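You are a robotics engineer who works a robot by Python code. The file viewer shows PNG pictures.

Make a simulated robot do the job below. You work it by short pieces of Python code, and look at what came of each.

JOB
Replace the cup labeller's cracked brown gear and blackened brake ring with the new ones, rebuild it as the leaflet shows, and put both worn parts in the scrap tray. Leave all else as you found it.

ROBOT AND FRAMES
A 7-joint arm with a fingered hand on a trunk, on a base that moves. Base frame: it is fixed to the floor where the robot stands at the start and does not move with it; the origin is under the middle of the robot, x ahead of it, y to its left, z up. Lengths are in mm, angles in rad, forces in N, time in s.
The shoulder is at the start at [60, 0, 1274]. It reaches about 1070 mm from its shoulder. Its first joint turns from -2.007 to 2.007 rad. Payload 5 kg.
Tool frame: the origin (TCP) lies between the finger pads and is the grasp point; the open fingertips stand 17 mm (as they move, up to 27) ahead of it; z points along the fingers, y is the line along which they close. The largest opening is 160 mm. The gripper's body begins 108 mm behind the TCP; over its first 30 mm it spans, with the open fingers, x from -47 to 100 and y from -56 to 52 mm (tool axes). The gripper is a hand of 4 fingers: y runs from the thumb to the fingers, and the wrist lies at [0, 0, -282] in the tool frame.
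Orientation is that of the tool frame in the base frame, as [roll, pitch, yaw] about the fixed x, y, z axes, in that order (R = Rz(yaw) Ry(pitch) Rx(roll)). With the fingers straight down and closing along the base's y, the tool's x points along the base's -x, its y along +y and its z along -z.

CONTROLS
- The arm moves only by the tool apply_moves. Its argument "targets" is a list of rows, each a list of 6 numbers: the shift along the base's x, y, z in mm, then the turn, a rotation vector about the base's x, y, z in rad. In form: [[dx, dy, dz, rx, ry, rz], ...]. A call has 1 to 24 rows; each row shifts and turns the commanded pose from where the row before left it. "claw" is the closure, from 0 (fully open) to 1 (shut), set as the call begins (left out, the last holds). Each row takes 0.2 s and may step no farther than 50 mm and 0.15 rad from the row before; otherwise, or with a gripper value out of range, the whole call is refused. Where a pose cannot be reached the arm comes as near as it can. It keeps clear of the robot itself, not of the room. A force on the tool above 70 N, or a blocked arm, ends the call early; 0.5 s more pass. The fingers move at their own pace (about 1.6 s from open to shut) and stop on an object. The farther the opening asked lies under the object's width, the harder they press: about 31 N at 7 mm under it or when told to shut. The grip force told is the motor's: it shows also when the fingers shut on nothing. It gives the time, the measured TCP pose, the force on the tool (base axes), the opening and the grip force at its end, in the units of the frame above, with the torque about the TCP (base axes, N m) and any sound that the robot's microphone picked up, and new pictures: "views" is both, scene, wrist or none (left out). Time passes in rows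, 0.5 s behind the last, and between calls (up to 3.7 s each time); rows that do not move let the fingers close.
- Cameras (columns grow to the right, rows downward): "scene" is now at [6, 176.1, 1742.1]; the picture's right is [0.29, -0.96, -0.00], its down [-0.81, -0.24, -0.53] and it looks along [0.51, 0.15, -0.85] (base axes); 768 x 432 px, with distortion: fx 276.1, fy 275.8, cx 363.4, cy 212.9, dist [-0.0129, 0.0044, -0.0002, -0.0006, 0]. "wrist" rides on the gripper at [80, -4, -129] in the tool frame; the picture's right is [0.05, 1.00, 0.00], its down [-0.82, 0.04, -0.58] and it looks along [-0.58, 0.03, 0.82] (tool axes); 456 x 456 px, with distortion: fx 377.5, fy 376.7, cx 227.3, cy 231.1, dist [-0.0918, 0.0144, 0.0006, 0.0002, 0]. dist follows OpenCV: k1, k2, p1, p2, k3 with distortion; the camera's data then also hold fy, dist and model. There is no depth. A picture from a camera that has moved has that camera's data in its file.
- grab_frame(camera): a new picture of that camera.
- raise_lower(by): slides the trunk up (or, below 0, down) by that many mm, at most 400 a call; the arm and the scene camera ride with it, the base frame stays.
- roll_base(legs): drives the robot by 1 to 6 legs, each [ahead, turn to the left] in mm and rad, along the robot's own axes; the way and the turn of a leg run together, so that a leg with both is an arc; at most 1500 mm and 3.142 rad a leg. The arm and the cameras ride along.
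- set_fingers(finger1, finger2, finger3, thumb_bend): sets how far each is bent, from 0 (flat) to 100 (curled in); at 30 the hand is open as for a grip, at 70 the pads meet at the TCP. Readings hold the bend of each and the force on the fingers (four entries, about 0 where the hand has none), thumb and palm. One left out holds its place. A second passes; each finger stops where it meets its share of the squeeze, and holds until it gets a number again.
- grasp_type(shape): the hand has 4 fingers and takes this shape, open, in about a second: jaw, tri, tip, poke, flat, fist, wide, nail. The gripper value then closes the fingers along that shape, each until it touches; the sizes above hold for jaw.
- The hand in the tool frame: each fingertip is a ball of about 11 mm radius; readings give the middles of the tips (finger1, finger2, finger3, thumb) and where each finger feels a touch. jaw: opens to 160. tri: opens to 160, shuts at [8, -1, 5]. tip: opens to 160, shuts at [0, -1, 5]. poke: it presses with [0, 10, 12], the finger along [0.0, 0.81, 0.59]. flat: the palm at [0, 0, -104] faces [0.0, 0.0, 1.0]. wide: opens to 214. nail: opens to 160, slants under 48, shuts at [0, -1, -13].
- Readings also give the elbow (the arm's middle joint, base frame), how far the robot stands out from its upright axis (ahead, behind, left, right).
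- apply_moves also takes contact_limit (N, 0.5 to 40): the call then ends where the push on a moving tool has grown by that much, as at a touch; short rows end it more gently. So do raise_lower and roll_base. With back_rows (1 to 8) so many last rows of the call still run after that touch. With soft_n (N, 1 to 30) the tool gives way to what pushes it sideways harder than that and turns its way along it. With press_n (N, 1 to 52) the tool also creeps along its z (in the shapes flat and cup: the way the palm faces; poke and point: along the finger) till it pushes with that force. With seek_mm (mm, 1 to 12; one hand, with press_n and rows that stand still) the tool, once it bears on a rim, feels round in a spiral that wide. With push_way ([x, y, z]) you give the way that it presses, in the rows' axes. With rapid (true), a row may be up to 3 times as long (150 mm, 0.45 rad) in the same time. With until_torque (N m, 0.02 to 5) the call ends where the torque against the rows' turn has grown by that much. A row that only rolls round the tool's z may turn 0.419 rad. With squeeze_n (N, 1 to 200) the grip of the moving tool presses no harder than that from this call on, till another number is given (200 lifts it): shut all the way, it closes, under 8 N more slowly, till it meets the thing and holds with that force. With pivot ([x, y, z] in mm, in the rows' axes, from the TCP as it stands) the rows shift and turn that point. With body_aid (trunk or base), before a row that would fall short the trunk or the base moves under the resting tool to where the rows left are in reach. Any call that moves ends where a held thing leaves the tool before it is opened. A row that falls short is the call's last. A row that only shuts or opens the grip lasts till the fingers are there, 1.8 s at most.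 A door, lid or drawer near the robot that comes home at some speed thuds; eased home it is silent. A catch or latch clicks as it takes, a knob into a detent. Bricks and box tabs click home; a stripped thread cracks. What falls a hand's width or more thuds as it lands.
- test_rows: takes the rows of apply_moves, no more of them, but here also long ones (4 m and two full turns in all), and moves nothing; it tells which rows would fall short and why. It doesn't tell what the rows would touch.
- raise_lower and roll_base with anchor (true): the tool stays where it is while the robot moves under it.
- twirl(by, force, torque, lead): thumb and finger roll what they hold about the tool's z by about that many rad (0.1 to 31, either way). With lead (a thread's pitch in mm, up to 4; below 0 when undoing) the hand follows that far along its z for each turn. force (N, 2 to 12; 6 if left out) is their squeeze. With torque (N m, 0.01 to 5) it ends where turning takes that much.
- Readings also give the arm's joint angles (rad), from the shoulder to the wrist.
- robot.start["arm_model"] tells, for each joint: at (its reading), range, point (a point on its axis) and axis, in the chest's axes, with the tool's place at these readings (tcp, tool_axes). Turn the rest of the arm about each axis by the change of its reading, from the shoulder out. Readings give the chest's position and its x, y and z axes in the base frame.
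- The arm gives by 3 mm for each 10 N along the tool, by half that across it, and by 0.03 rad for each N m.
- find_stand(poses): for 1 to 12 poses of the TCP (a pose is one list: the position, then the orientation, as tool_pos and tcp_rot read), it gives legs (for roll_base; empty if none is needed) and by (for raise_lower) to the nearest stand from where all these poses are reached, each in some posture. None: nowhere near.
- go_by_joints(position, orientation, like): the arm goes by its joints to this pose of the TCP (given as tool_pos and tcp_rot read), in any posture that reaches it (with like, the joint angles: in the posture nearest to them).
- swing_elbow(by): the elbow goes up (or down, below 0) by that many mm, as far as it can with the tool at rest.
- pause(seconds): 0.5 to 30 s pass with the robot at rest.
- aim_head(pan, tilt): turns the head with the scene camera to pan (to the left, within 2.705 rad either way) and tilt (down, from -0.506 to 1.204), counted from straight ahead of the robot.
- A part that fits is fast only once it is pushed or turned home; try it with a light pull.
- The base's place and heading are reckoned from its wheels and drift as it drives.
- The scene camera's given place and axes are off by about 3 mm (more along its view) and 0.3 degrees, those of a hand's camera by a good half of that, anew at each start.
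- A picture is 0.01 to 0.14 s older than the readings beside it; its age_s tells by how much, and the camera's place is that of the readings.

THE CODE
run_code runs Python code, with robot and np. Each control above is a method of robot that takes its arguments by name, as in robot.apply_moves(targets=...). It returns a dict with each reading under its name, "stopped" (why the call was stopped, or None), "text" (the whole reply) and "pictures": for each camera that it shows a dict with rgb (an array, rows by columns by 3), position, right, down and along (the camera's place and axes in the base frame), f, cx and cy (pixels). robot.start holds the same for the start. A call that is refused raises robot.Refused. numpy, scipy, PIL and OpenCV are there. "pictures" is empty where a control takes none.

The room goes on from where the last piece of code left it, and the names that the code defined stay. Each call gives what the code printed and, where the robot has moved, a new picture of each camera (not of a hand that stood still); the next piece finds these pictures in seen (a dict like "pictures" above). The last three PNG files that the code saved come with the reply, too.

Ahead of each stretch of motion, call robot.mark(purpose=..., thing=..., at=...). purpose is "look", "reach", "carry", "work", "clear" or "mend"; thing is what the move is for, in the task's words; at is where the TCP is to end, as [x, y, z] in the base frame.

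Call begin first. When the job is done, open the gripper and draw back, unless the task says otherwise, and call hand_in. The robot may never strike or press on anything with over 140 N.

Request:
begin()

```text
The code runs in /workdir/runs/start0.
time_s: 0.0
tool_pos: [424.9, -298.4, 1007.7]
tcp_rot: [-3.141, 0.002, -3.141]
force: [0.3, 0.7, -0.3]
moment: [0.01, 0.03, 0.0]
finger_gap: 160.0
finger_force: 0.0
shape: jaw
bend: [30.0, 30.0, 30.0, 30.0]
finger forces: [0.0, 0.1, 0.0, 0.0, 0.0, 0.1]
fingertips: [[30.0, 90.2, 6.9], [0.2, 90.2, 7.4], [-29.9, 90.2, 6.8], [-0.1, -91.5, 4.1]]
joint angles: [0.737, 0.501, 0.054, 2.053, -0.222, 0.682, -2.396]
elbow: [224.5, -144.4, 1595.8]
trunk travel left (down, up): [-883.0, 107.0]
robot x, y, heading: [-4.1, -4.1, -0.0]
stands out: [491.0, 302.0, 345.0, 407.0]
chest position: [0.5, -0.9, 1274.8]
chest axes: [[1.0, 0.0, 0.0], [0.0, 1.0, 0.0], [0.0, 0.0, 1.0]]
head pan, tilt: [0.29, 1.014]
at 0 s; pictures: scene, wrist
```

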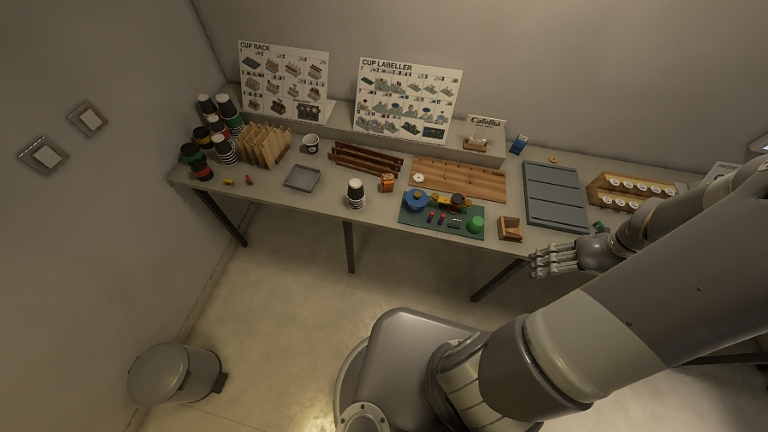

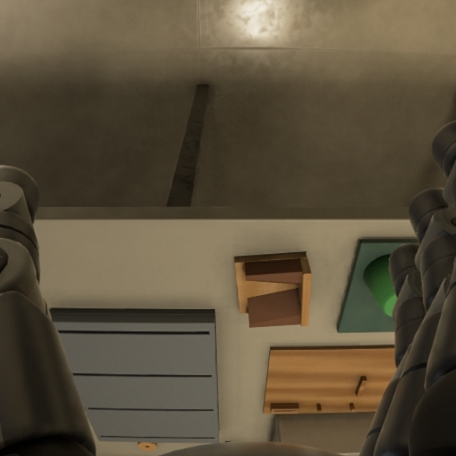

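```python
from PIL import Image
import cv2, json
s=robot.start
print({k:(v if k not in('pictures','text') else None) for k,v in s.items()})
p=s['pictures']['scene']
print({k:v for k,v in p.items() if k!='rgb'})
def crop(p,x0,y0,x1,y1,sc,name):
    a=p['rgb'] if isinstance(p,dict) else p
    im=Image.fromarray(a).crop((x0,y0,x1,y1)).resize((int((x1-x0)*sc),int((y1-y0)*sc)),Image.BICUBIC)
    im.save(name)
crop(p,340,40,540,260,5,'a.png')
crop(p,160,20,400,240,5,'b.png')
```

```text
{'stopped': None, 'text': None, 'time_s': 0.0, 'tool_pos': [424.9, -298.4, 1007.7], 'tcp_rot': [-3.141, 0.002, -3.141], 'force': [0.3, 0.7, -0.3], 'moment': [0.01, 0.03, 0.0], 'finger_gap': 160.0, 'finger_force': 0.0, 'shape': 'jaw', 'bend': [30.0, 30.0, 30.0, 30.0], 'finger forces': [0.0, 0.1, 0.0, 0.0, 0.0, 0.1], 'fingertips': [[30.0, 90.2, 6.9], [0.2, 90.2, 7.4], [-29.9, 90.2, 6.8], [-0.1, -91.5, 4.1]], 'joint angles': [0.737, 0.501, 0.054, 2.053, -0.222, 0.682, -2.396], 'elbow': [224.5, -144.4, 1595.8], 'trunk travel left (down, up)': [-883.0, 107.0], 'robot x, y, heading': [-4.1, -4.1, -0.0], 'stands out': [491.0, 302.0, 345.0, 407.0], 'chest position': [0.5, -0.9, 1274.8], 'chest axes': [[1.0, 0.0, 0.0], [0.0, 1.0, 0.0], [0.0, 0.0, 1.0]], 'head pan, tilt': [0.29, 1.014], 'pictures': None, 'arm_model': {'at': [0.73601, 0.50161, 0.05498, 2.05268, -0.22078, 0.68242, -2.39686], 'range': [[-1.95477, 1.95477], [-0.31416, 2.70526], [-2.56563, 2.56563], [0.03491, 2.56563], [-2.86234, 2.86234], [-2.86234, 2.86234], [-3.00197, 3.00197]], 'point': [[60.0, 0.1, -99.9], [59.9, 0.1, 0.1], [101.3, -37.4, 101.8], [224.9, -146.4, 320.3], [305.7, -209.9, 237.6], [424.0, -299.5, 15.3], [424.1, -299.4, -54.7]], 'axis': [[0.0, 0.0, -1.0], [0.6713, 0.7412, 0.0], [0.3564, -0.3227, 0.8768], [0.6346, 0.7724, 0.0264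], [0.4425, -0.3351, -0.8318], [0.6373, 0.5873, -0.4989], [0.0013, 0.0008, -1.0]], 'slides': [False, False, False, False, False, False, False], 'tcp': [424.3, -299.3, -266.5], 'tool_axes': [[-1.0, -0.0001, -0.0013], [-0.0001, 1.0, 0.0008], [0.0013, 0.0008, -1.0]]}}
{'position': array([   6. ,  176.1, 1742.1]), 'right': array([ 2.860e-01, -9.582e-01, -1.000e-04]), 'down': array([-0.8132, -0.2426, -0.529 ]), 'along': array([ 0.5069,  0.1513, -0.8486]), 'f': 276.1, 'cx': 363.4, 'cy': 212.9, 'fy': 275.8, 'dist': array([-0.0129,  0.0044, -0.0002, -0.0006,  0.    ]), 'model': 'radial', 'age_s': 0.03}
at 0 s; pictures: a.png, b.png
```

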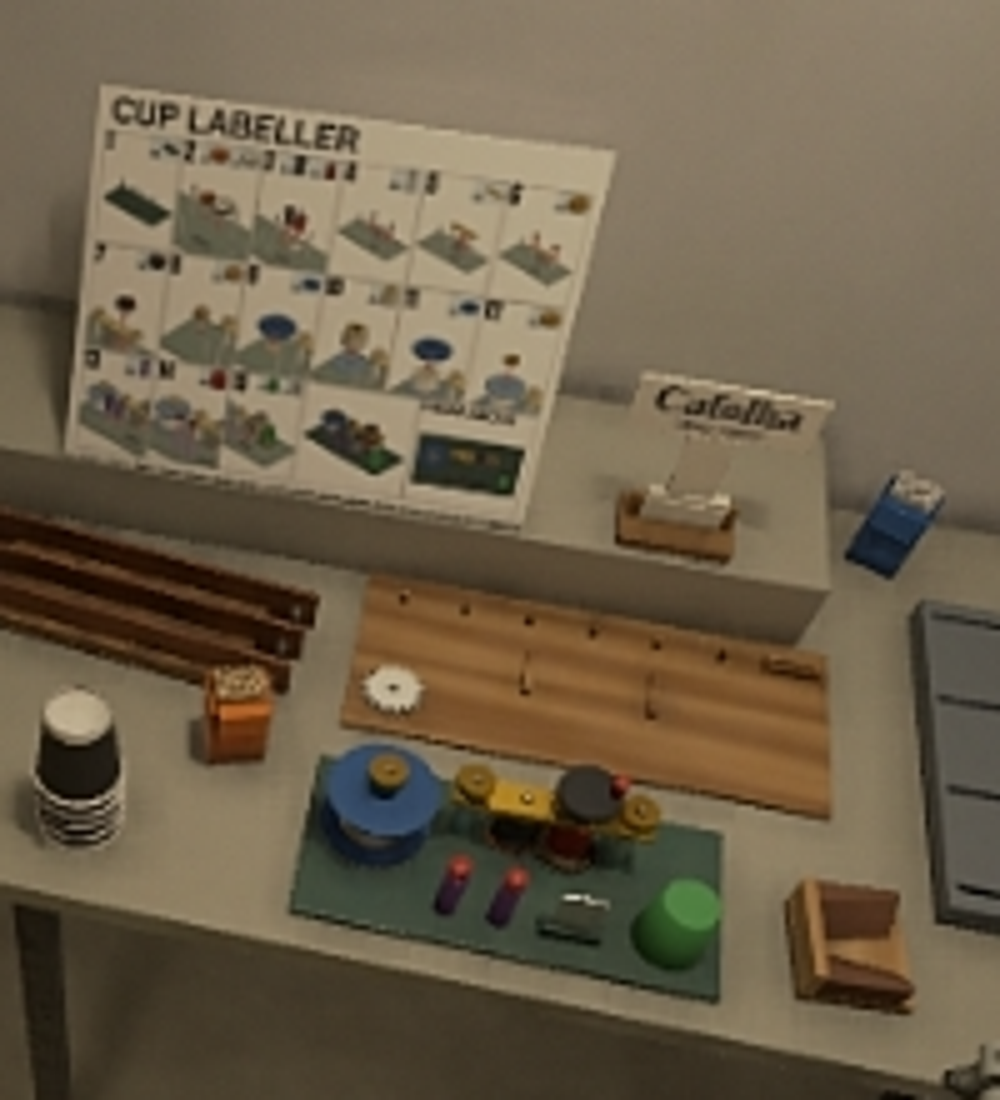

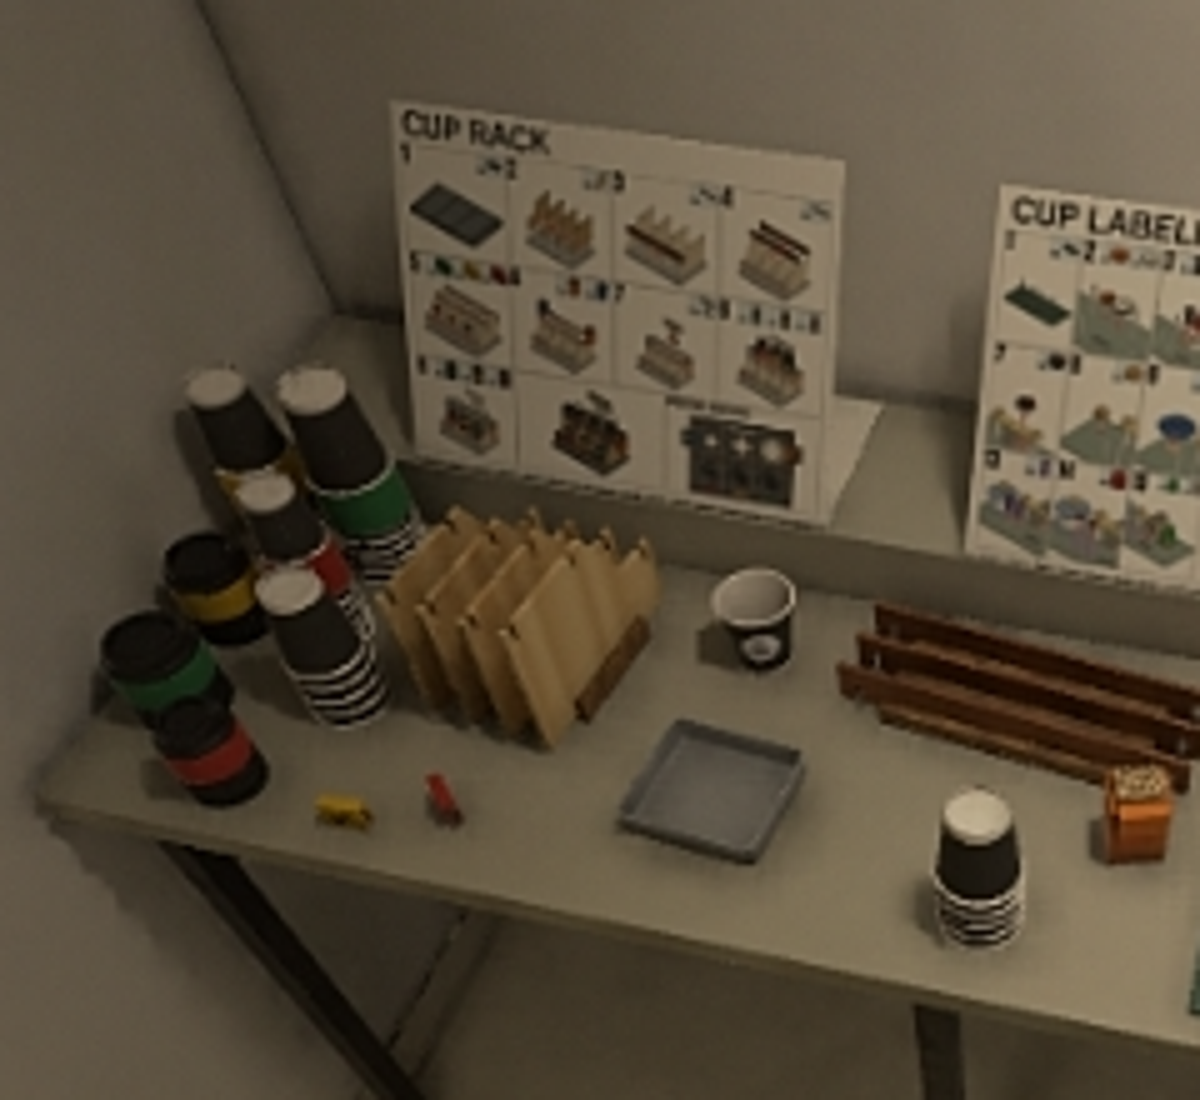

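```python
from scipy.spatial.transform import Rotation as Rot
def K(p): return np.array([[p['f'],0,p['cx']],[0,p.get('fy',p['f']),p['cy']],[0,0,1.]])
def Rc(p): return np.array([p['right'],p['down'],p['along']],float).T
def ray(p,u,v):
    x=cv2.undistortPointsIter(np.array([[[u,v]]],float),K(p),np.array(p['dist'],float),None,None,(3,50,1e-9))[0,0]
    d=Rc(p)@np.array([x[0],x[1],1.]); return np.array(p['position'],float),d/np.linalg.norm(d)
def onz(p,u,v,z):
    o,d=ray(p,u,v); return o+d*(z-o[2])/d[2]
def proj(p,X):
    X=np.atleast_2d(np.array(X,float)); c=(X-np.array(p['position']))@Rc(p)
    r=cv2.projectPoints(c,np.zeros(3),np.zeros(3),K(p),np.array(p['dist'],float))[0][:,0]
    return r if len(r)>1 else r[0]
def tri(*obs):
    A=np.zeros((3,3));b=np.zeros(3);rs=[]
    for p,u,v in obs:
        o,d=ray(p,u,v);M=np.eye(3)-np.outer(d,d);A+=M;b+=M@o;rs.append((o,M))
    X=np.linalg.solve(A,b)
    return X.round(1),[round(float(np.linalg.norm(M@(X-o))),1) for o,M in rs]
np.set_printoptions(suppress=True,precision=2,linewidth=150)
S0=s['pictures']['scene'];W0=s['pictures']['wrist']
print({k:v for k,v in W0.items() if k!='rgb'})
print(tri((S0,483.6,239.6),(W0,358,239)))
print(tri((S0,340+829/5,40+815/5),(W0,270,347)))
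print(tri((S0,340+829/5,40+652/5),(W0,263,413)))
crop(W0,0,200,456,456,2.5,'a.png')
crop(S0,500,110,768,290,4.5,'b.png')
crop(S0,392,145,516,245,9,'c.png')
```

```text
{'position': array([ 344.3, -303.9, 1135.2]), 'right': array([-0.05,  1.  ,  0.  ]), 'down': array([0.81, 0.04, 0.58]), 'along': array([ 0.58,  0.03, -0.82]), 'f': 377.5, 'cx': 227.3, 'cy': 231.1, 'fy': 376.7, 'dist': array([-0.09,  0.01,  0.  ,  0.  ,  0.  ]), 'model': 'radial', 'age_s': 0.044}
(array([ 598.3, -135.1,  779.6]), [0.9, 0.9])
(array([ 801.6, -215.1,  780.2]), [2.0, 2.0])
(array([ 977. , -206.8,  789.8]), [1.2, 1.2])
at 0 s; pictures: a.png, b.png, c.png
```

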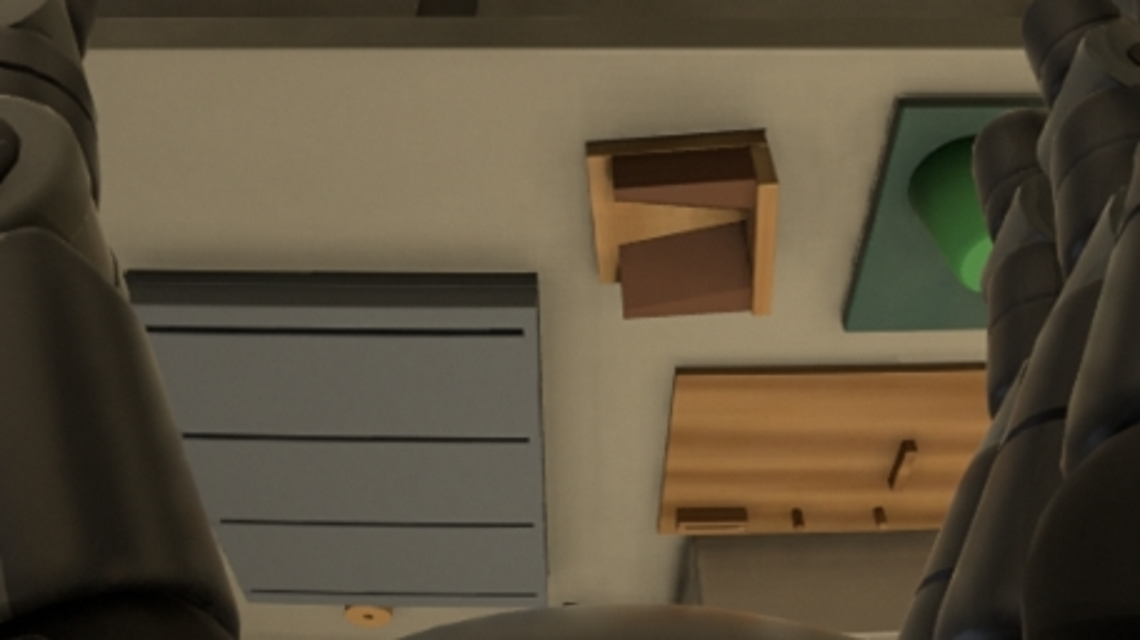

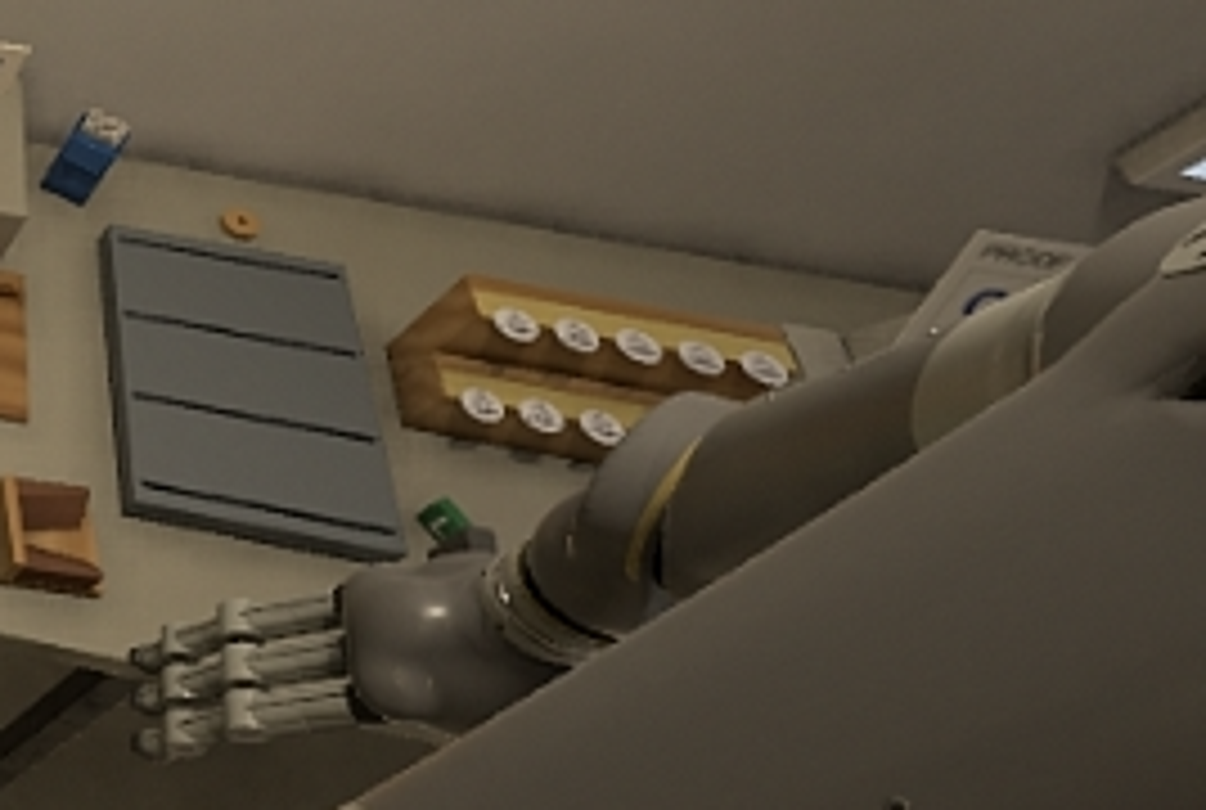

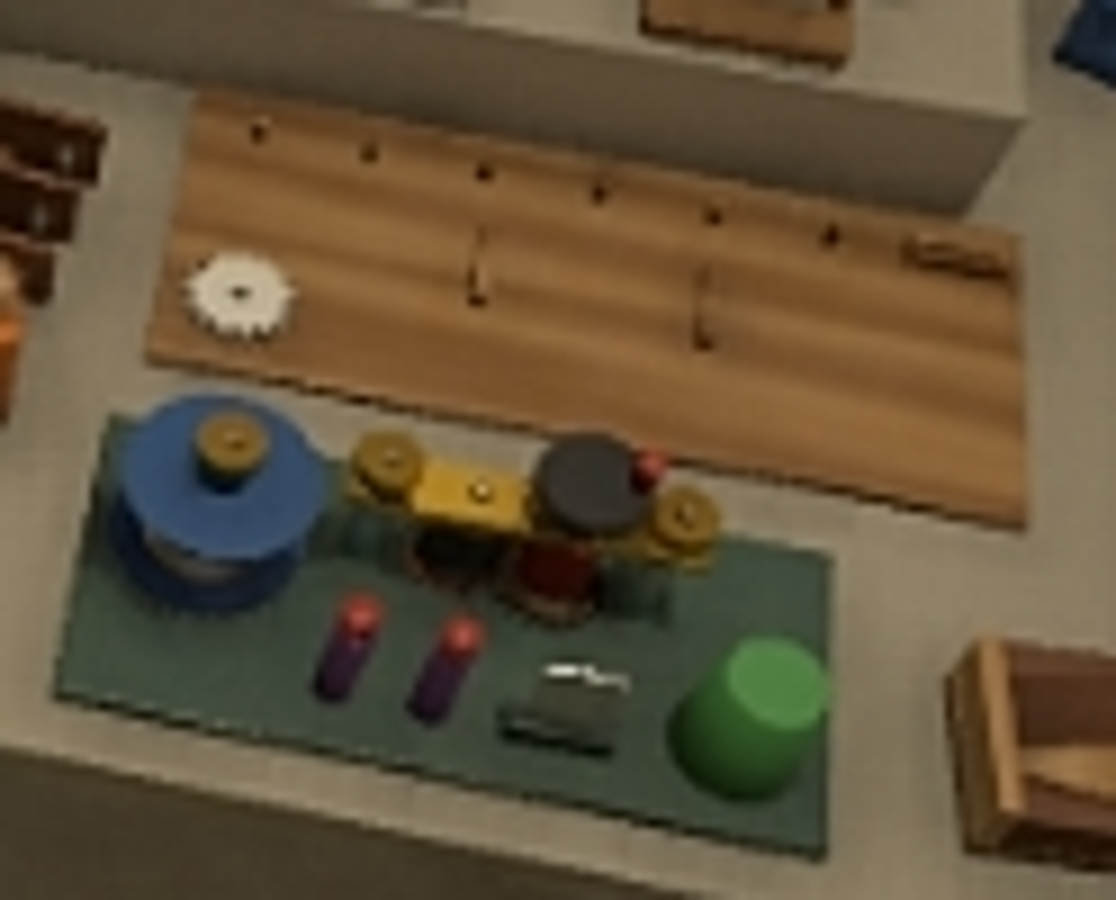

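```python
zt=772
def c9(x,y): return (392+x/9,145+y/9)
for n,uv,z in [('plate FL',c9(55,697),780),('plate FR',c9(826,860),780),('plate BR',c9(831,555),780),('plate BL',c9(110,415),780),
 ('board FL',c9(146,358),780),('board FR',c9(1027,528),780),('board BR',c9(1020,236),780),('board BL',c9(200,90),780),
 ('gear',c9(240,292),790),('ring',(553.3,159.5),778),('tray',(302.5,178),775),('cupstack',(355.8,205),775),('box',(387.5,190),775),
 ('leaf BL',(340+66/5,40+456/5),860),('leaf BR',(340+522/5,40+526/5),860),('shelfcorner',c9(1025,118),860),('shelf base',c9(965,215),772),
 ('spool',c9(210,545),790),('table edge',(340,40+880/5),772),('table edge2',(340+850/5,40+1060/5),772),('wall',(500+150/4.5,110+160/4.5),772)]:
    print(n,onz(S0,*uv,z).round())
print(tri((S0,553.3,159.5),(W0,368/2.5,200+616/2.5)))
```

```text
plate FL [577. 201. 780.]
plate FR [ 593. -136.  780.]
plate BR [ 755. -128.  780.]
plate BL [738. 210. 780.]
board FL [776. 201. 780.]
board FR [ 796. -215.  780.]
board BR [ 980. -208.  780.]
board BL [959. 210. 780.]
gear [822. 165. 790.]
ring [1122. -425.  778.]
tray [682. 663. 775.]
cupstack [612. 390. 775.]
box [726. 282. 775.]
leaf BL [946. 506. 860.]
leaf BR [977.  89. 860.]
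shelfcorner [ 976. -176.  860.]
shelf base [ 994. -183.  772.]
spool [670. 150. 790.]
table edge [544. 437. 772.]
table edge2 [ 577. -238.  772.]
wall [1198. -340.  772.]
(array([1104.1, -417.4,  796.4]), [3.3, 3.3])
at 0 s; pictures: none, as the robot has not moved
```

```python
for uv in [(351,272),(473,301),(245,246)]: print(onz(S0,*uv,0).round())
print(tri((S0,473,301),(W0,203,85)))
for uv in [(336,390),(345,360),(365,338)]: print('base',onz(S0,*uv,250).round())
dn=[np.pi,0,np.pi]
P=dict(sp=[670,150,790]+dn,nut=[700,-60,900]+dn,p1=[950,170,790]+dn,p2=[950,-170,790]+dn,tray=[682,663,800]+dn,ring=[1110,-420,780]+dn)
for ks in [('sp','nut','p1','p2'),('sp','nut','p1','p2','tray'),('sp','nut','p1','p2','ring'),('ring',),tuple(P)]:
    try:
        r=robot.find_stand(poses=[P[k] for k in ks]); print(ks,r['text'])
    except Exception as e: print(ks,e)
crop(S0,310,280,560,432,4,'a.png')
```

```text
[585. 434.   0.]
[ 622. -352.    0.]
[ 553. 1195.    0.]
(array([ 634.8, -361.3,  -33.3]), [0.9, 0.9])
base [-52. 289. 250.]
base [ 75. 289. 250.]
base [196. 224. 250.]
('sp', 'nut', 'p1', 'p2') legs: [[300.0, 0.0]]
by: -100.0
('sp', 'nut', 'p1', 'p2', 'tray') legs: [[0.0, 0.38], [403.9, 0.0], [0.0, -0.38]]
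by: 0.0
('sp', 'nut', 'p1', 'p2', 'ring') legs: None
by: None
('ring',) legs: [[0.0, -0.895], [960.5, 0.0], [0.0, 0.895]]
by: 0.0
('sp', 'nut', 'p1', 'p2', 'tray', 'ring') legs: None
by: None
at 0 s; pictures: scene, wrist, a.png
```

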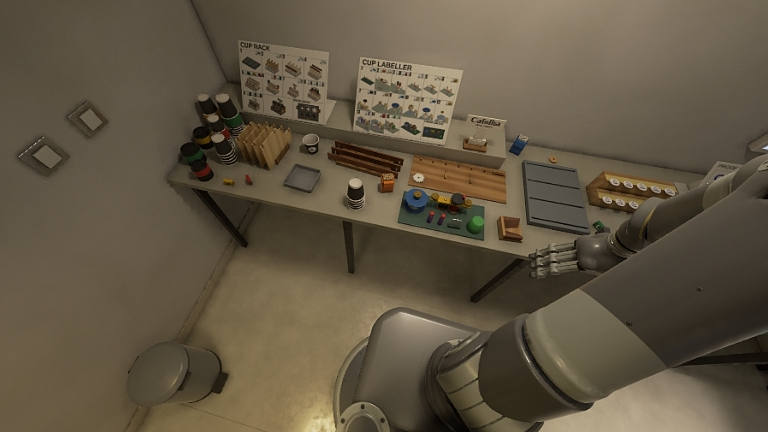

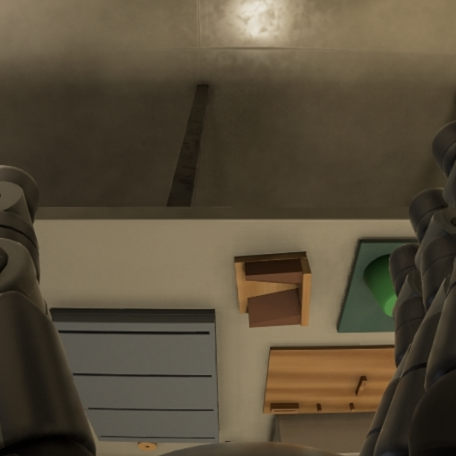

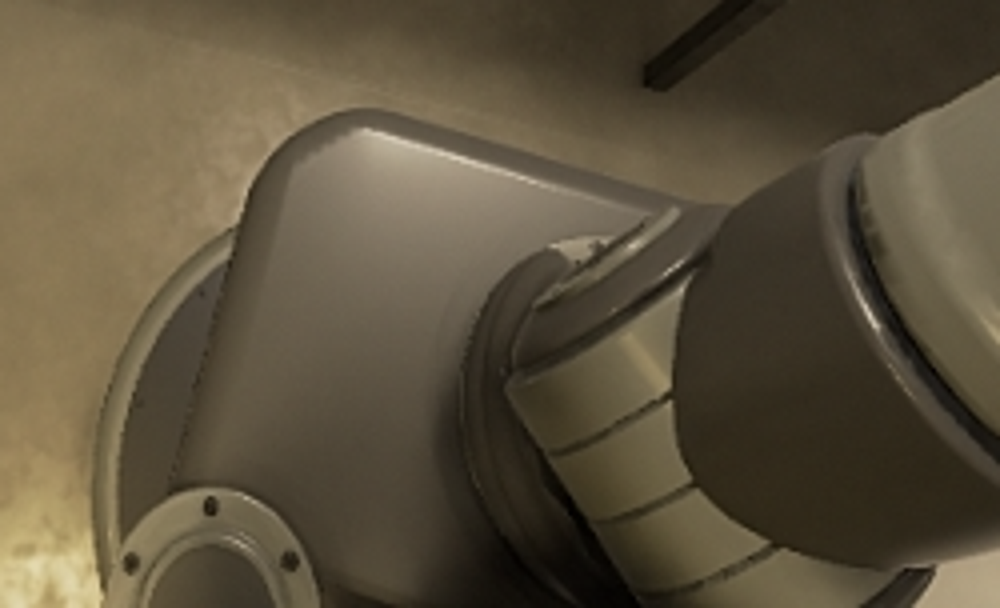

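```python
AM=s['arm_model']
q_at=np.array(AM['at']);PT=np.array(AM['point']);AX=np.array(AM['axis']);AX/=np.linalg.norm(AX,axis=1)[:,None];RG=np.array(AM['range'])
TCP0=np.array(AM['tcp']);TA=np.array(AM['tool_axes']).T
def fk(q,full=False):
    R=np.eye(3);t=np.zeros(3);pts=[]
    for i in range(7):
        pts.append(R@PT[i]+t)
        Ri=Rot.from_rotvec(AX[i]*(q[i]-q_at[i])).as_matrix()
        t=t+R@(PT[i]-Ri@PT[i]);R=R@Ri
    return (R@TCP0+t,R@TA,pts) if full else (R@TCP0+t,R@TA)
for j4 in [0.035,0.2,0.4,0.6,0.8,1.0,2.05,2.4,2.565]:
    q=q_at.copy();q[3]=j4
    print(j4,np.linalg.norm(fk(q,True)[2][5]-PT[1]).round())
from scipy.optimize import least_squares
def ik(pos,R,chest,q0=None):
    q0=q_at if q0 is None else np.array(q0)
    def f(q):
        p,Rr=fk(q); return np.r_[(p+chest-pos),300*Rot.from_matrix(Rr@R.T).as_rotvec(),0.5*(q-q0)]
    r=least_squares(f,np.clip(q0,RG[:,0]+1e-3,RG[:,1]-1e-3),bounds=(RG[:,0],RG[:,1]))
    return r.x,np.linalg.norm(r.fun[:6])
RD=np.diag([-1.,1,-1])
def Rz(a): return Rot.from_euler('z',a).as_matrix()
def Ry(a): return Rot.from_euler('y',a).as_matrix()
def Rx(a): return Rot.from_euler('x',a).as_matrix()
for bx in (230,270,300):
  print(bx)
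  for k in P:
    q,e=ik(np.array(P[k][:3],float),RD,np.array([bx,0,1175.]));print('  ',k,q,round(e,1))
```

```text
0.035 781.0
0.2 784.0
0.4 780.0
0.6 769.0
0.8 749.0
1.0 722.0
2.05 473.0
2.4 356.0
2.565 298.0
230
   sp [-0.46  0.7  -0.09  2.21  0.18  0.28 -1.49] 0.0
   nut [ 0.21  0.43  0.08  2.23 -0.21  0.56 -1.8 ] 0.0
   p1 [-0.25  1.12  0.    1.19 -0.26  0.97 -1.57] 0.0
   p2 [ 0.26  1.12  0.02  1.19 -0.28  0.97 -2.07] 0.0
   tray [-1.04  1.45 -0.03  0.49 -0.37  1.43 -0.95] 0.0
   ring [ 0.46  1.61 -0.16  0.2  -0.2   1.29 -2.42] 106.9
270
   sp [-0.5   0.67 -0.09  2.31  0.29  0.19 -1.52] 0.0
   nut [ 0.24  0.37  0.08  2.35 -0.2   0.5  -1.8 ] 0.0
   p1 [-0.27  1.03 -0.    1.38 -0.22  0.85 -1.53] 0.0
   p2 [ 0.28  1.03  0.02  1.38 -0.25  0.85 -2.04] 0.0
   tray [-1.09  1.32 -0.02  0.73 -0.34  1.28 -0.85] 0.0
   ring [ 0.48  1.61 -0.17  0.2  -0.2   1.36 -2.47] 80.6
300
   sp [-0.52  0.65 -0.07  2.39  0.38  0.13 -1.55] 0.0
   nut [ 0.26  0.32  0.09  2.43 -0.19  0.45 -1.79] 0.0
   p1 [-0.29  0.98 -0.01  1.51 -0.18  0.76 -1.5 ] 0.0
   p2 [ 0.29  0.98  0.02  1.51 -0.22  0.76 -2.03] 0.0
   tray [-1.12  1.27 -0.01  0.85 -0.32  1.2  -0.79] 0.0
   ring [ 0.49  1.61 -0.19  0.2  -0.21  1.41 -2.51] 61.3
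at 0 s; pictures: none, as the robot has not moved
```

```python
robot.mark(purpose="reach",thing="cup labeller",at=[670,-298,1008])
r=robot.roll_base(legs=[[245,0]])
print(r['text'])
S1=r['pictures']['scene']
crop(S1,330,0,570,180,5,'a.png')
crop(S1,380,150,580,320,6,'b.png')
```

```text
time_s: 2.2
tool_pos: [670.2, -299.0, 1006.7]
tcp_rot: [-3.141, 0.002, -3.141]
force: [0.3, 0.0, 0.0]
moment: [-0.02, -0.01, 0.0]
finger_gap: 160.0
finger_force: 0.1
shape: jaw
bend: [30.0, 30.0, 30.0, 30.0]
finger forces: [0.0, 0.0, 0.0, 0.0, 0.0, 0.1]
fingertips: [[30.0, 90.2, 6.9], [0.2, 90.2, 7.4], [-29.9, 90.2, 6.8], [-0.1, -91.5, 4.1]]
joint angles: [0.737, 0.501, 0.054, 2.053, -0.222, 0.682, -2.396]
elbow: [472.5, -147.3, 1591.8]
trunk travel left (down, up): [-883.0, 107.0]
robot x, y, heading: [244.9, 3.4, -0.001]
stands out: [491.0, 302.0, 345.0, 407.0]
chest position: [246.3, 0.8, 1272.6]
chest axes: [[1.0, -0.0002, 0.0003], [0.0002, 1.0, 0.0], [-0.0003, 0.0, 1.0]]
head pan, tilt: [0.29, 1.014]
at 2 s; pictures: scene, wrist, a.png, b.png
```

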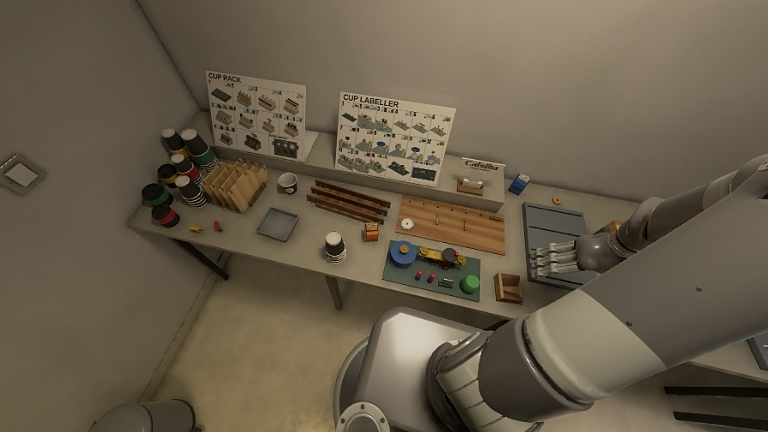

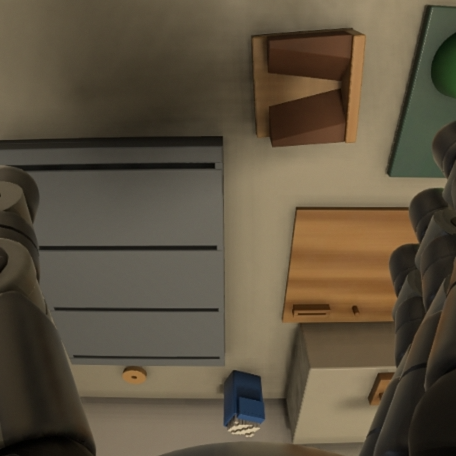

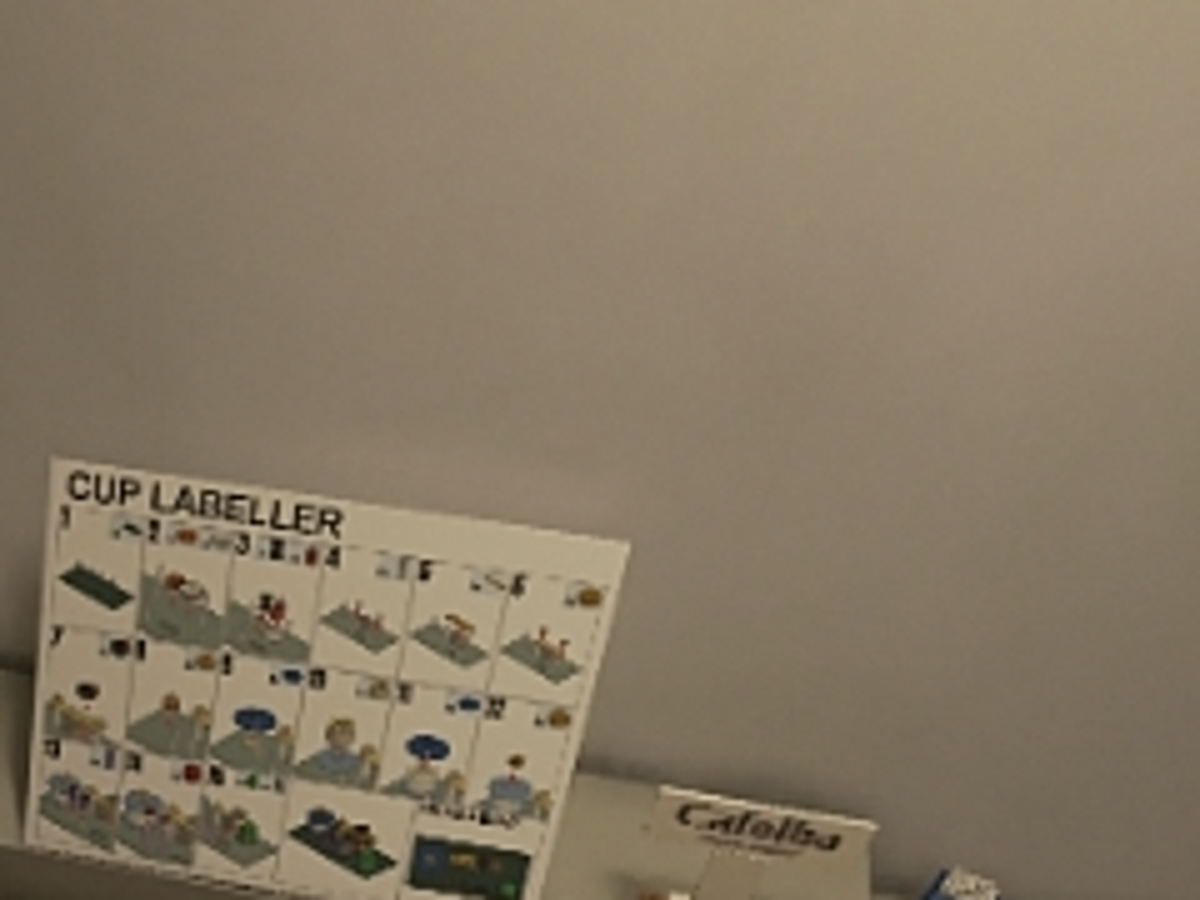

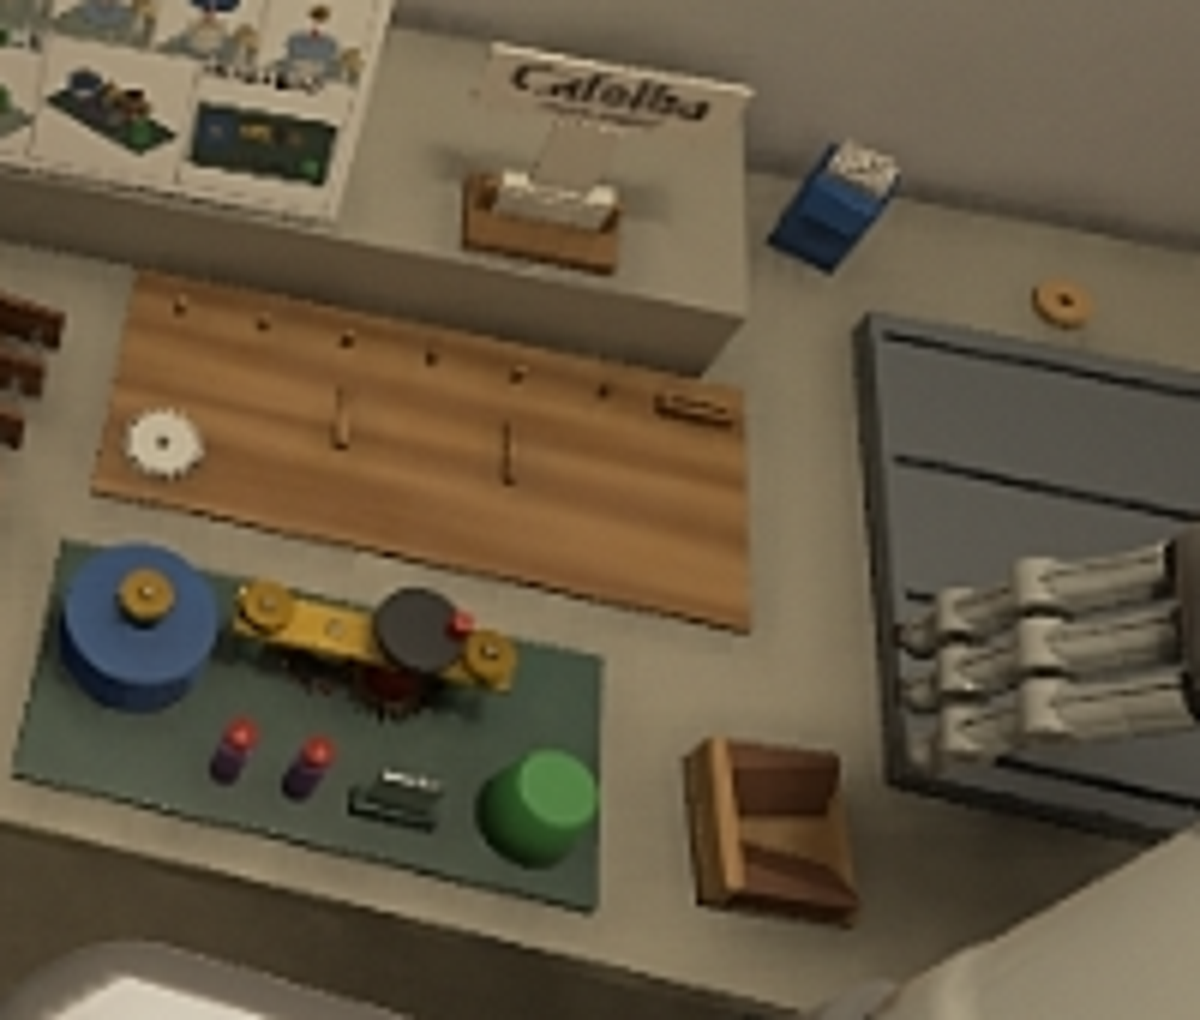

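```python
W1=seen['wrist']
print('TL',tri((S0,340+101/5,40+86/5),(S1,330+52/5,458/5)))
print('TR',tri((S0,340+616/5,40+151/5),(S1,330+630/5,542/5)))
print('BR',tri((S0,340+522/5,40+526/5),(S1,380+332/6,150+224/6)))
print('BL',tri((S0,340+66/5,40+456/5),(S1,330+24/5,846/5)))
print('ring',tri((S0,553.3,159.5),(W0,368/2.5,200+616/2.5),(S1,380+1064/6,150+300/6),(W1,134.5,375)))
print('nutS',tri((S0,*c9(234,442)),(S1,380+147/6,150+592/6)))
print('nutL',tri((S0,*c9(390,460)),(S1,380+266/6,150+603/6)))
print('nutR',tri((S0,*c9(686,514)),(S1,380+490/6,150+652/6)))
print('crank',tri((S0,*c9(592,482)),(S1,380+418/6,150+628/6)))
print('knob',tri((S0,*c9(650,462)),(S1,380+461/6,150+622/6)))
print('cup top',tri((S0,340+78/5,40+715/5),(S1,333.5,239)))
def Rof(r): return Rot.from_euler('xyz',r['tcp_rot']).as_matrix()
class St: pass
st=St(); st.r=r; st.p=np.array(r['tool_pos'],float); st.R=Rof(r)
def show(r,extra=()):
    print('t',r['time_s'],'pos',r['tool_pos'],'rot',r['tcp_rot'],'F',r['force'],'M',r['moment'],'gap',r['finger_gap'],'gf',r['finger_force'],'stop',r['stopped'])
    print('   q',r['joint angles'],'ff',r['finger forces'])
    known=('time_s','tool_pos','tcp_rot','force','moment','finger_gap','finger_force','shape','bend','finger forces','fingertips','joint angles','elbow','trunk travel','robot x','stands out','chest','head pan')
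    for l in r['text'].split('\n'):
        if not l.startswith(known) or l.startswith(tuple(extra)): print('   |',l)
def sync(r=None):
    r=r or st.r; st.p=np.array(r['tool_pos'],float); st.R=Rof(r)
def rows_to(wps,step=40,rstep=0.12,blend=0,p0=None,R0=None):
    # wps: list of (pos,R or None); returns rows along a corner-rounded path
    p0=st.p if p0 is None else p0; R0=st.R if R0 is None else R0
    ps=[np.array(p0,float)];Rs=[R0]
    for w in wps:
        ps.append(np.array(w[0],float));Rs.append(Rs[-1] if w[1] is None else w[1])
    rv=[Rot.from_matrix(R@R0.T).as_rotvec() for R in Rs]
    X=np.array([np.r_[p,v*step/rstep] for p,v in zip(ps,rv)])
    pts=[X[0]]
    for i in range(1,len(X)):
        if i<len(X)-1 and blend>0:
            a=X[i-1]-X[i];b=X[i+1]-X[i];la=np.linalg.norm(a[:3])+1e-9;lb=np.linalg.norm(b[:3])+1e-9
            A=X[i]+a*min(blend/la,0.5);B=X[i]+b*min(blend/lb,0.5)
            for t in np.linspace(0,1,9): pts.append((1-t)**2*A+2*t*(1-t)*X[i]+t*t*B)
        else: pts.append(X[i])
    pts=np.array(pts);d=np.diff(pts,axis=0)
    L=np.r_[0,np.cumsum(np.maximum(np.linalg.norm(d[:,:3],axis=1),np.linalg.norm(d[:,3:],axis=1))+1e-9)]
    n=max(1,int(np.ceil(L[-1]/step-1e-6)))
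    if n>=3:
        w=np.r_[0.5,np.ones(n-1),0.5]; u=np.r_[0,np.cumsum(w)]/w.sum()*L[-1]
    else: u=np.linspace(0,L[-1],n+1)
    Y=np.array([np.interp(u,L,pts[:,k]) for k in range(6)]).T
    RR=[Rot.from_rotvec(y[3:]*rstep/step).as_matrix()@R0 for y in Y]
    rows=[[float(x) for x in np.r_[Y[i+1,:3]-Y[i,:3],Rot.from_matrix(RR[i+1]@RR[i].T).as_rotvec()]] for i in range(len(Y)-1)]
    return rows,ps[-1],Rs[-1]
def run(rows,quiet=False,**kw):
    for i in range(0,len(rows),24):
        k=dict(kw)
        if i+24<len(rows): k.pop('views',None)
        r=robot.apply_moves(targets=rows[i:i+24],**k); st.r=r
        for w in rows[i:i+24]:
            st.p=st.p+np.array(w[:3]); st.R=Rot.from_rotvec(w[3:]).as_matrix()@st.R
        if r['stopped'] or 'press_n' in kw or 'soft_n' in kw: sync(r)
        if r['stopped']: break
    if not quiet: show(r)
    return r
def go(wps,step=40,rstep=0.12,blend=0,**kw):
    rows,_,_=rows_to(wps,step,rstep,blend); return run(rows,**kw)
def test(wps,step=40,rstep=0.12,blend=0):
    rows,_,_=rows_to(wps,step,rstep,blend); print(len(rows),robot.test_rows(targets=rows[:24])['text'])
PICS={}
def snap(name,cam='wrist'):
    r=robot.grab_frame(camera=cam);p=r['pictures'][cam];p=dict(p);p['tp']=np.array(st.r['tool_pos']);p['tR']=Rof(st.r);PICS[name]=p;return p
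def big(p,name,sc=2.4,flip=True,gam=0.8):
    a=p['rgb']; a=(255*(a/255.)**gam).astype(np.uint8)
    im=Image.fromarray(a).resize((int(a.shape[1]*sc),int(a.shape[0]*sc)),Image.LANCZOS)
    (im.rotate(180) if flip else im).save(name)
test([([640,0,1010],RD)])
```

```text
TL (array([1113. ,  521.2, 1112.5]), [1.2, 1.2])
TR (array([1139.7,   99. , 1112.7]), [0.6, 0.6])
BR (array([980.1,  90.5, 857.1]), [1.7, 1.7])
BL (array([963.9, 513.8, 844.3]), [2.0, 2.0])
ring (array([1113.2, -419.4,  792. ]), [4.8, 3.2, 2.5, 1.8])
nutS (array([682.7, 153.3, 853.6]), [1.1, 1.1])
nutL (array([701.1,  84.4, 842.7]), [0.8, 0.8])
nutR (array([703.9, -43.6, 849.9]), [0.1, 0.1])
crank (array([703.2,  -0.5, 857.6]), [0.4, 0.4])
knob (array([700.9, -18.1, 882.7]), [0.3, 0.3])
cup top (array([620.3, 390.4, 914. ]), [0.1, 0.1])
9 every row is in reach
fingertips at the last pose, as now bent (base frame): [[611.0, 90.0, 1003.0], [641.0, 90.0, 1003.0], [671.0, 90.0, 1003.0], [641.0, -92.0, 1006.0]]
at 2 s; pictures: scene, wrist
```

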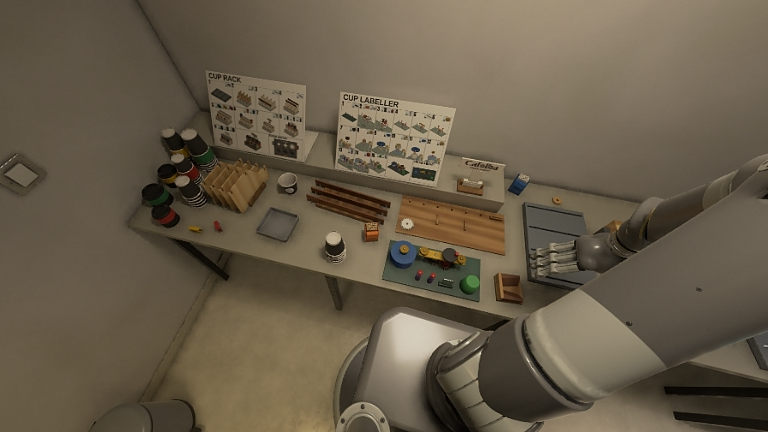

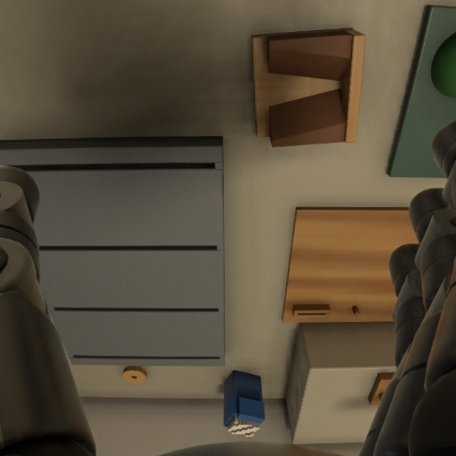

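```python
robot.mark(purpose="look",thing="cup labeller",at=[630,10,975])
r=go([([630,10,975],RD)])
p=snap('lab0');big(p,'a.png')
```

```text
t 4.5 pos [630.5, 10.2, 976.0] rot [-3.14, 0.002, 3.14] F [-0.2, -0.2, -0.4] M [-0.02, -0.03, 0.0] gap 160.0 gf 0.1 stop None
   q [0.038, 0.36, 0.075, 2.492, -0.183, 0.335, -1.529] ff [0.1, 0.0, 0.0, 0.0, 0.0, 0.0]
   | joints allow a turn about the tool's z of: [6.109, -2.269]
at 4 s; pictures: scene, wrist, a.png
```

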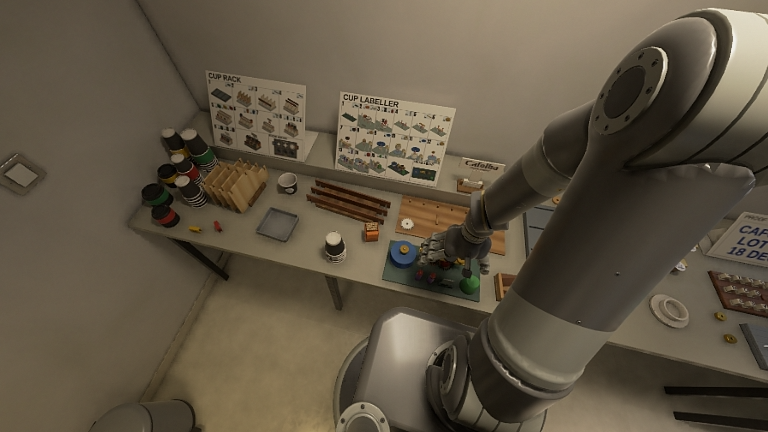

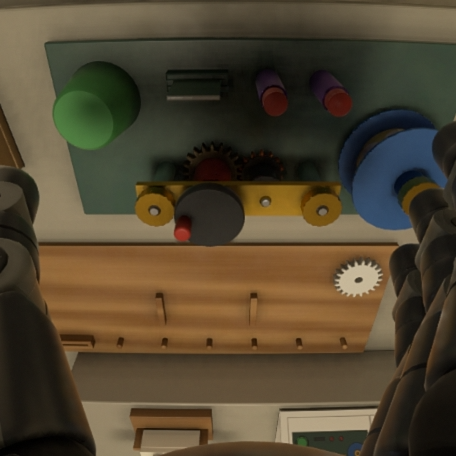

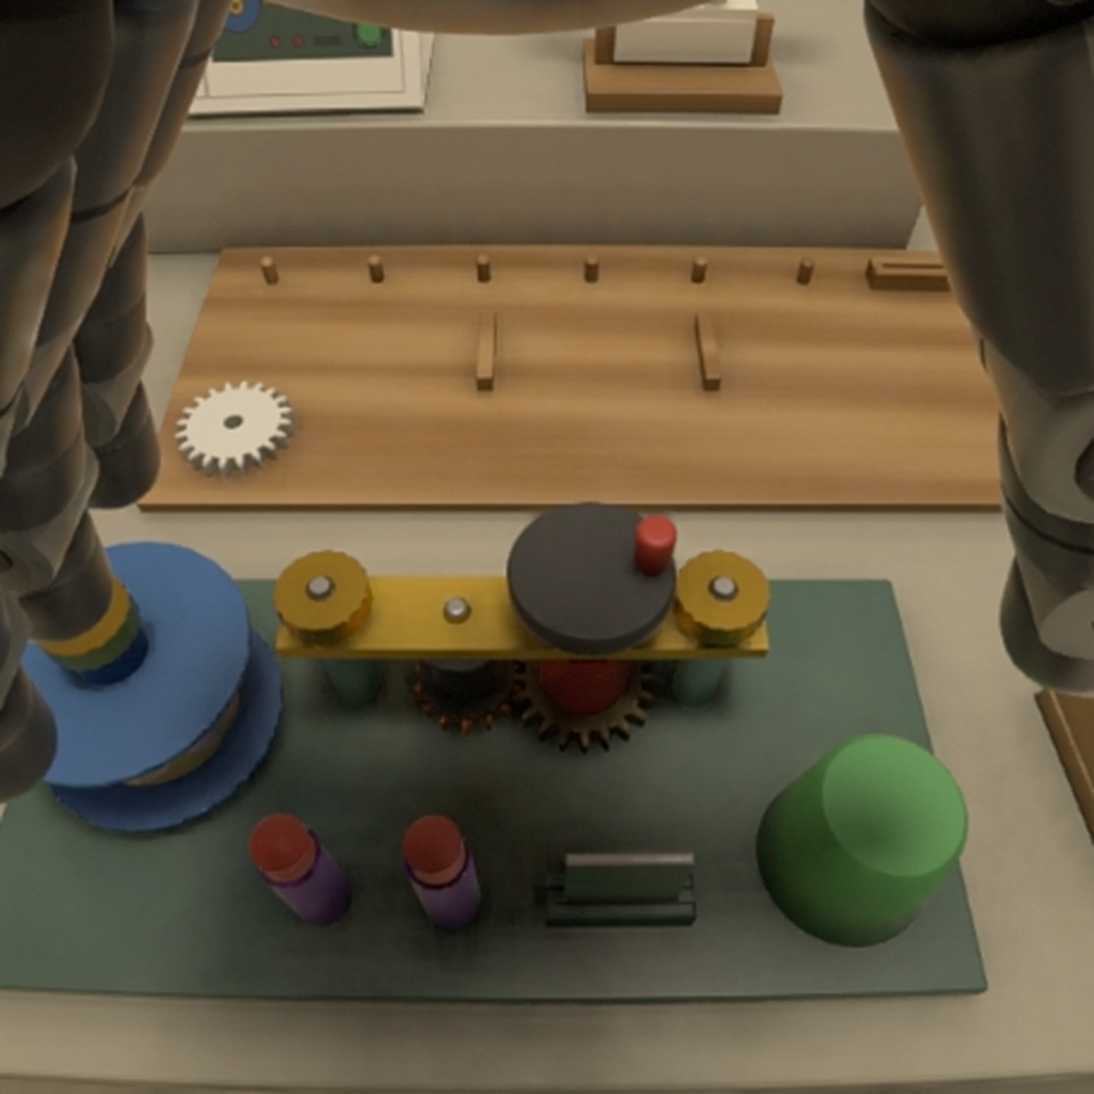

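```python
RL=Rz(0.06)@Ry(-np.radians(25))@RD
robot.mark(purpose="look",thing="leaflet",at=[934,215,1056])
r=go([([934,215,1056],RL)])
p=snap('lf0');big(p,'a.png',3)
```

```text
t 7.1 pos [933.8, 215.7, 1056.1] rot [-3.141, 0.437, -3.082] F [-0.8, 0.2, -0.6] M [0.02, -0.01, 0.03] gap 160.0 gf 0.1 stop None
   q [-0.48, 0.604, -0.115, 1.785, -0.321, 0.407, -1.148] ff [0.0, 0.0, 0.0, 0.0, 0.0, 0.0]
   | joints allow a turn about the tool's z of: [5.411, -2.443]
at 7 s; pictures: scene, wrist, a.png
```

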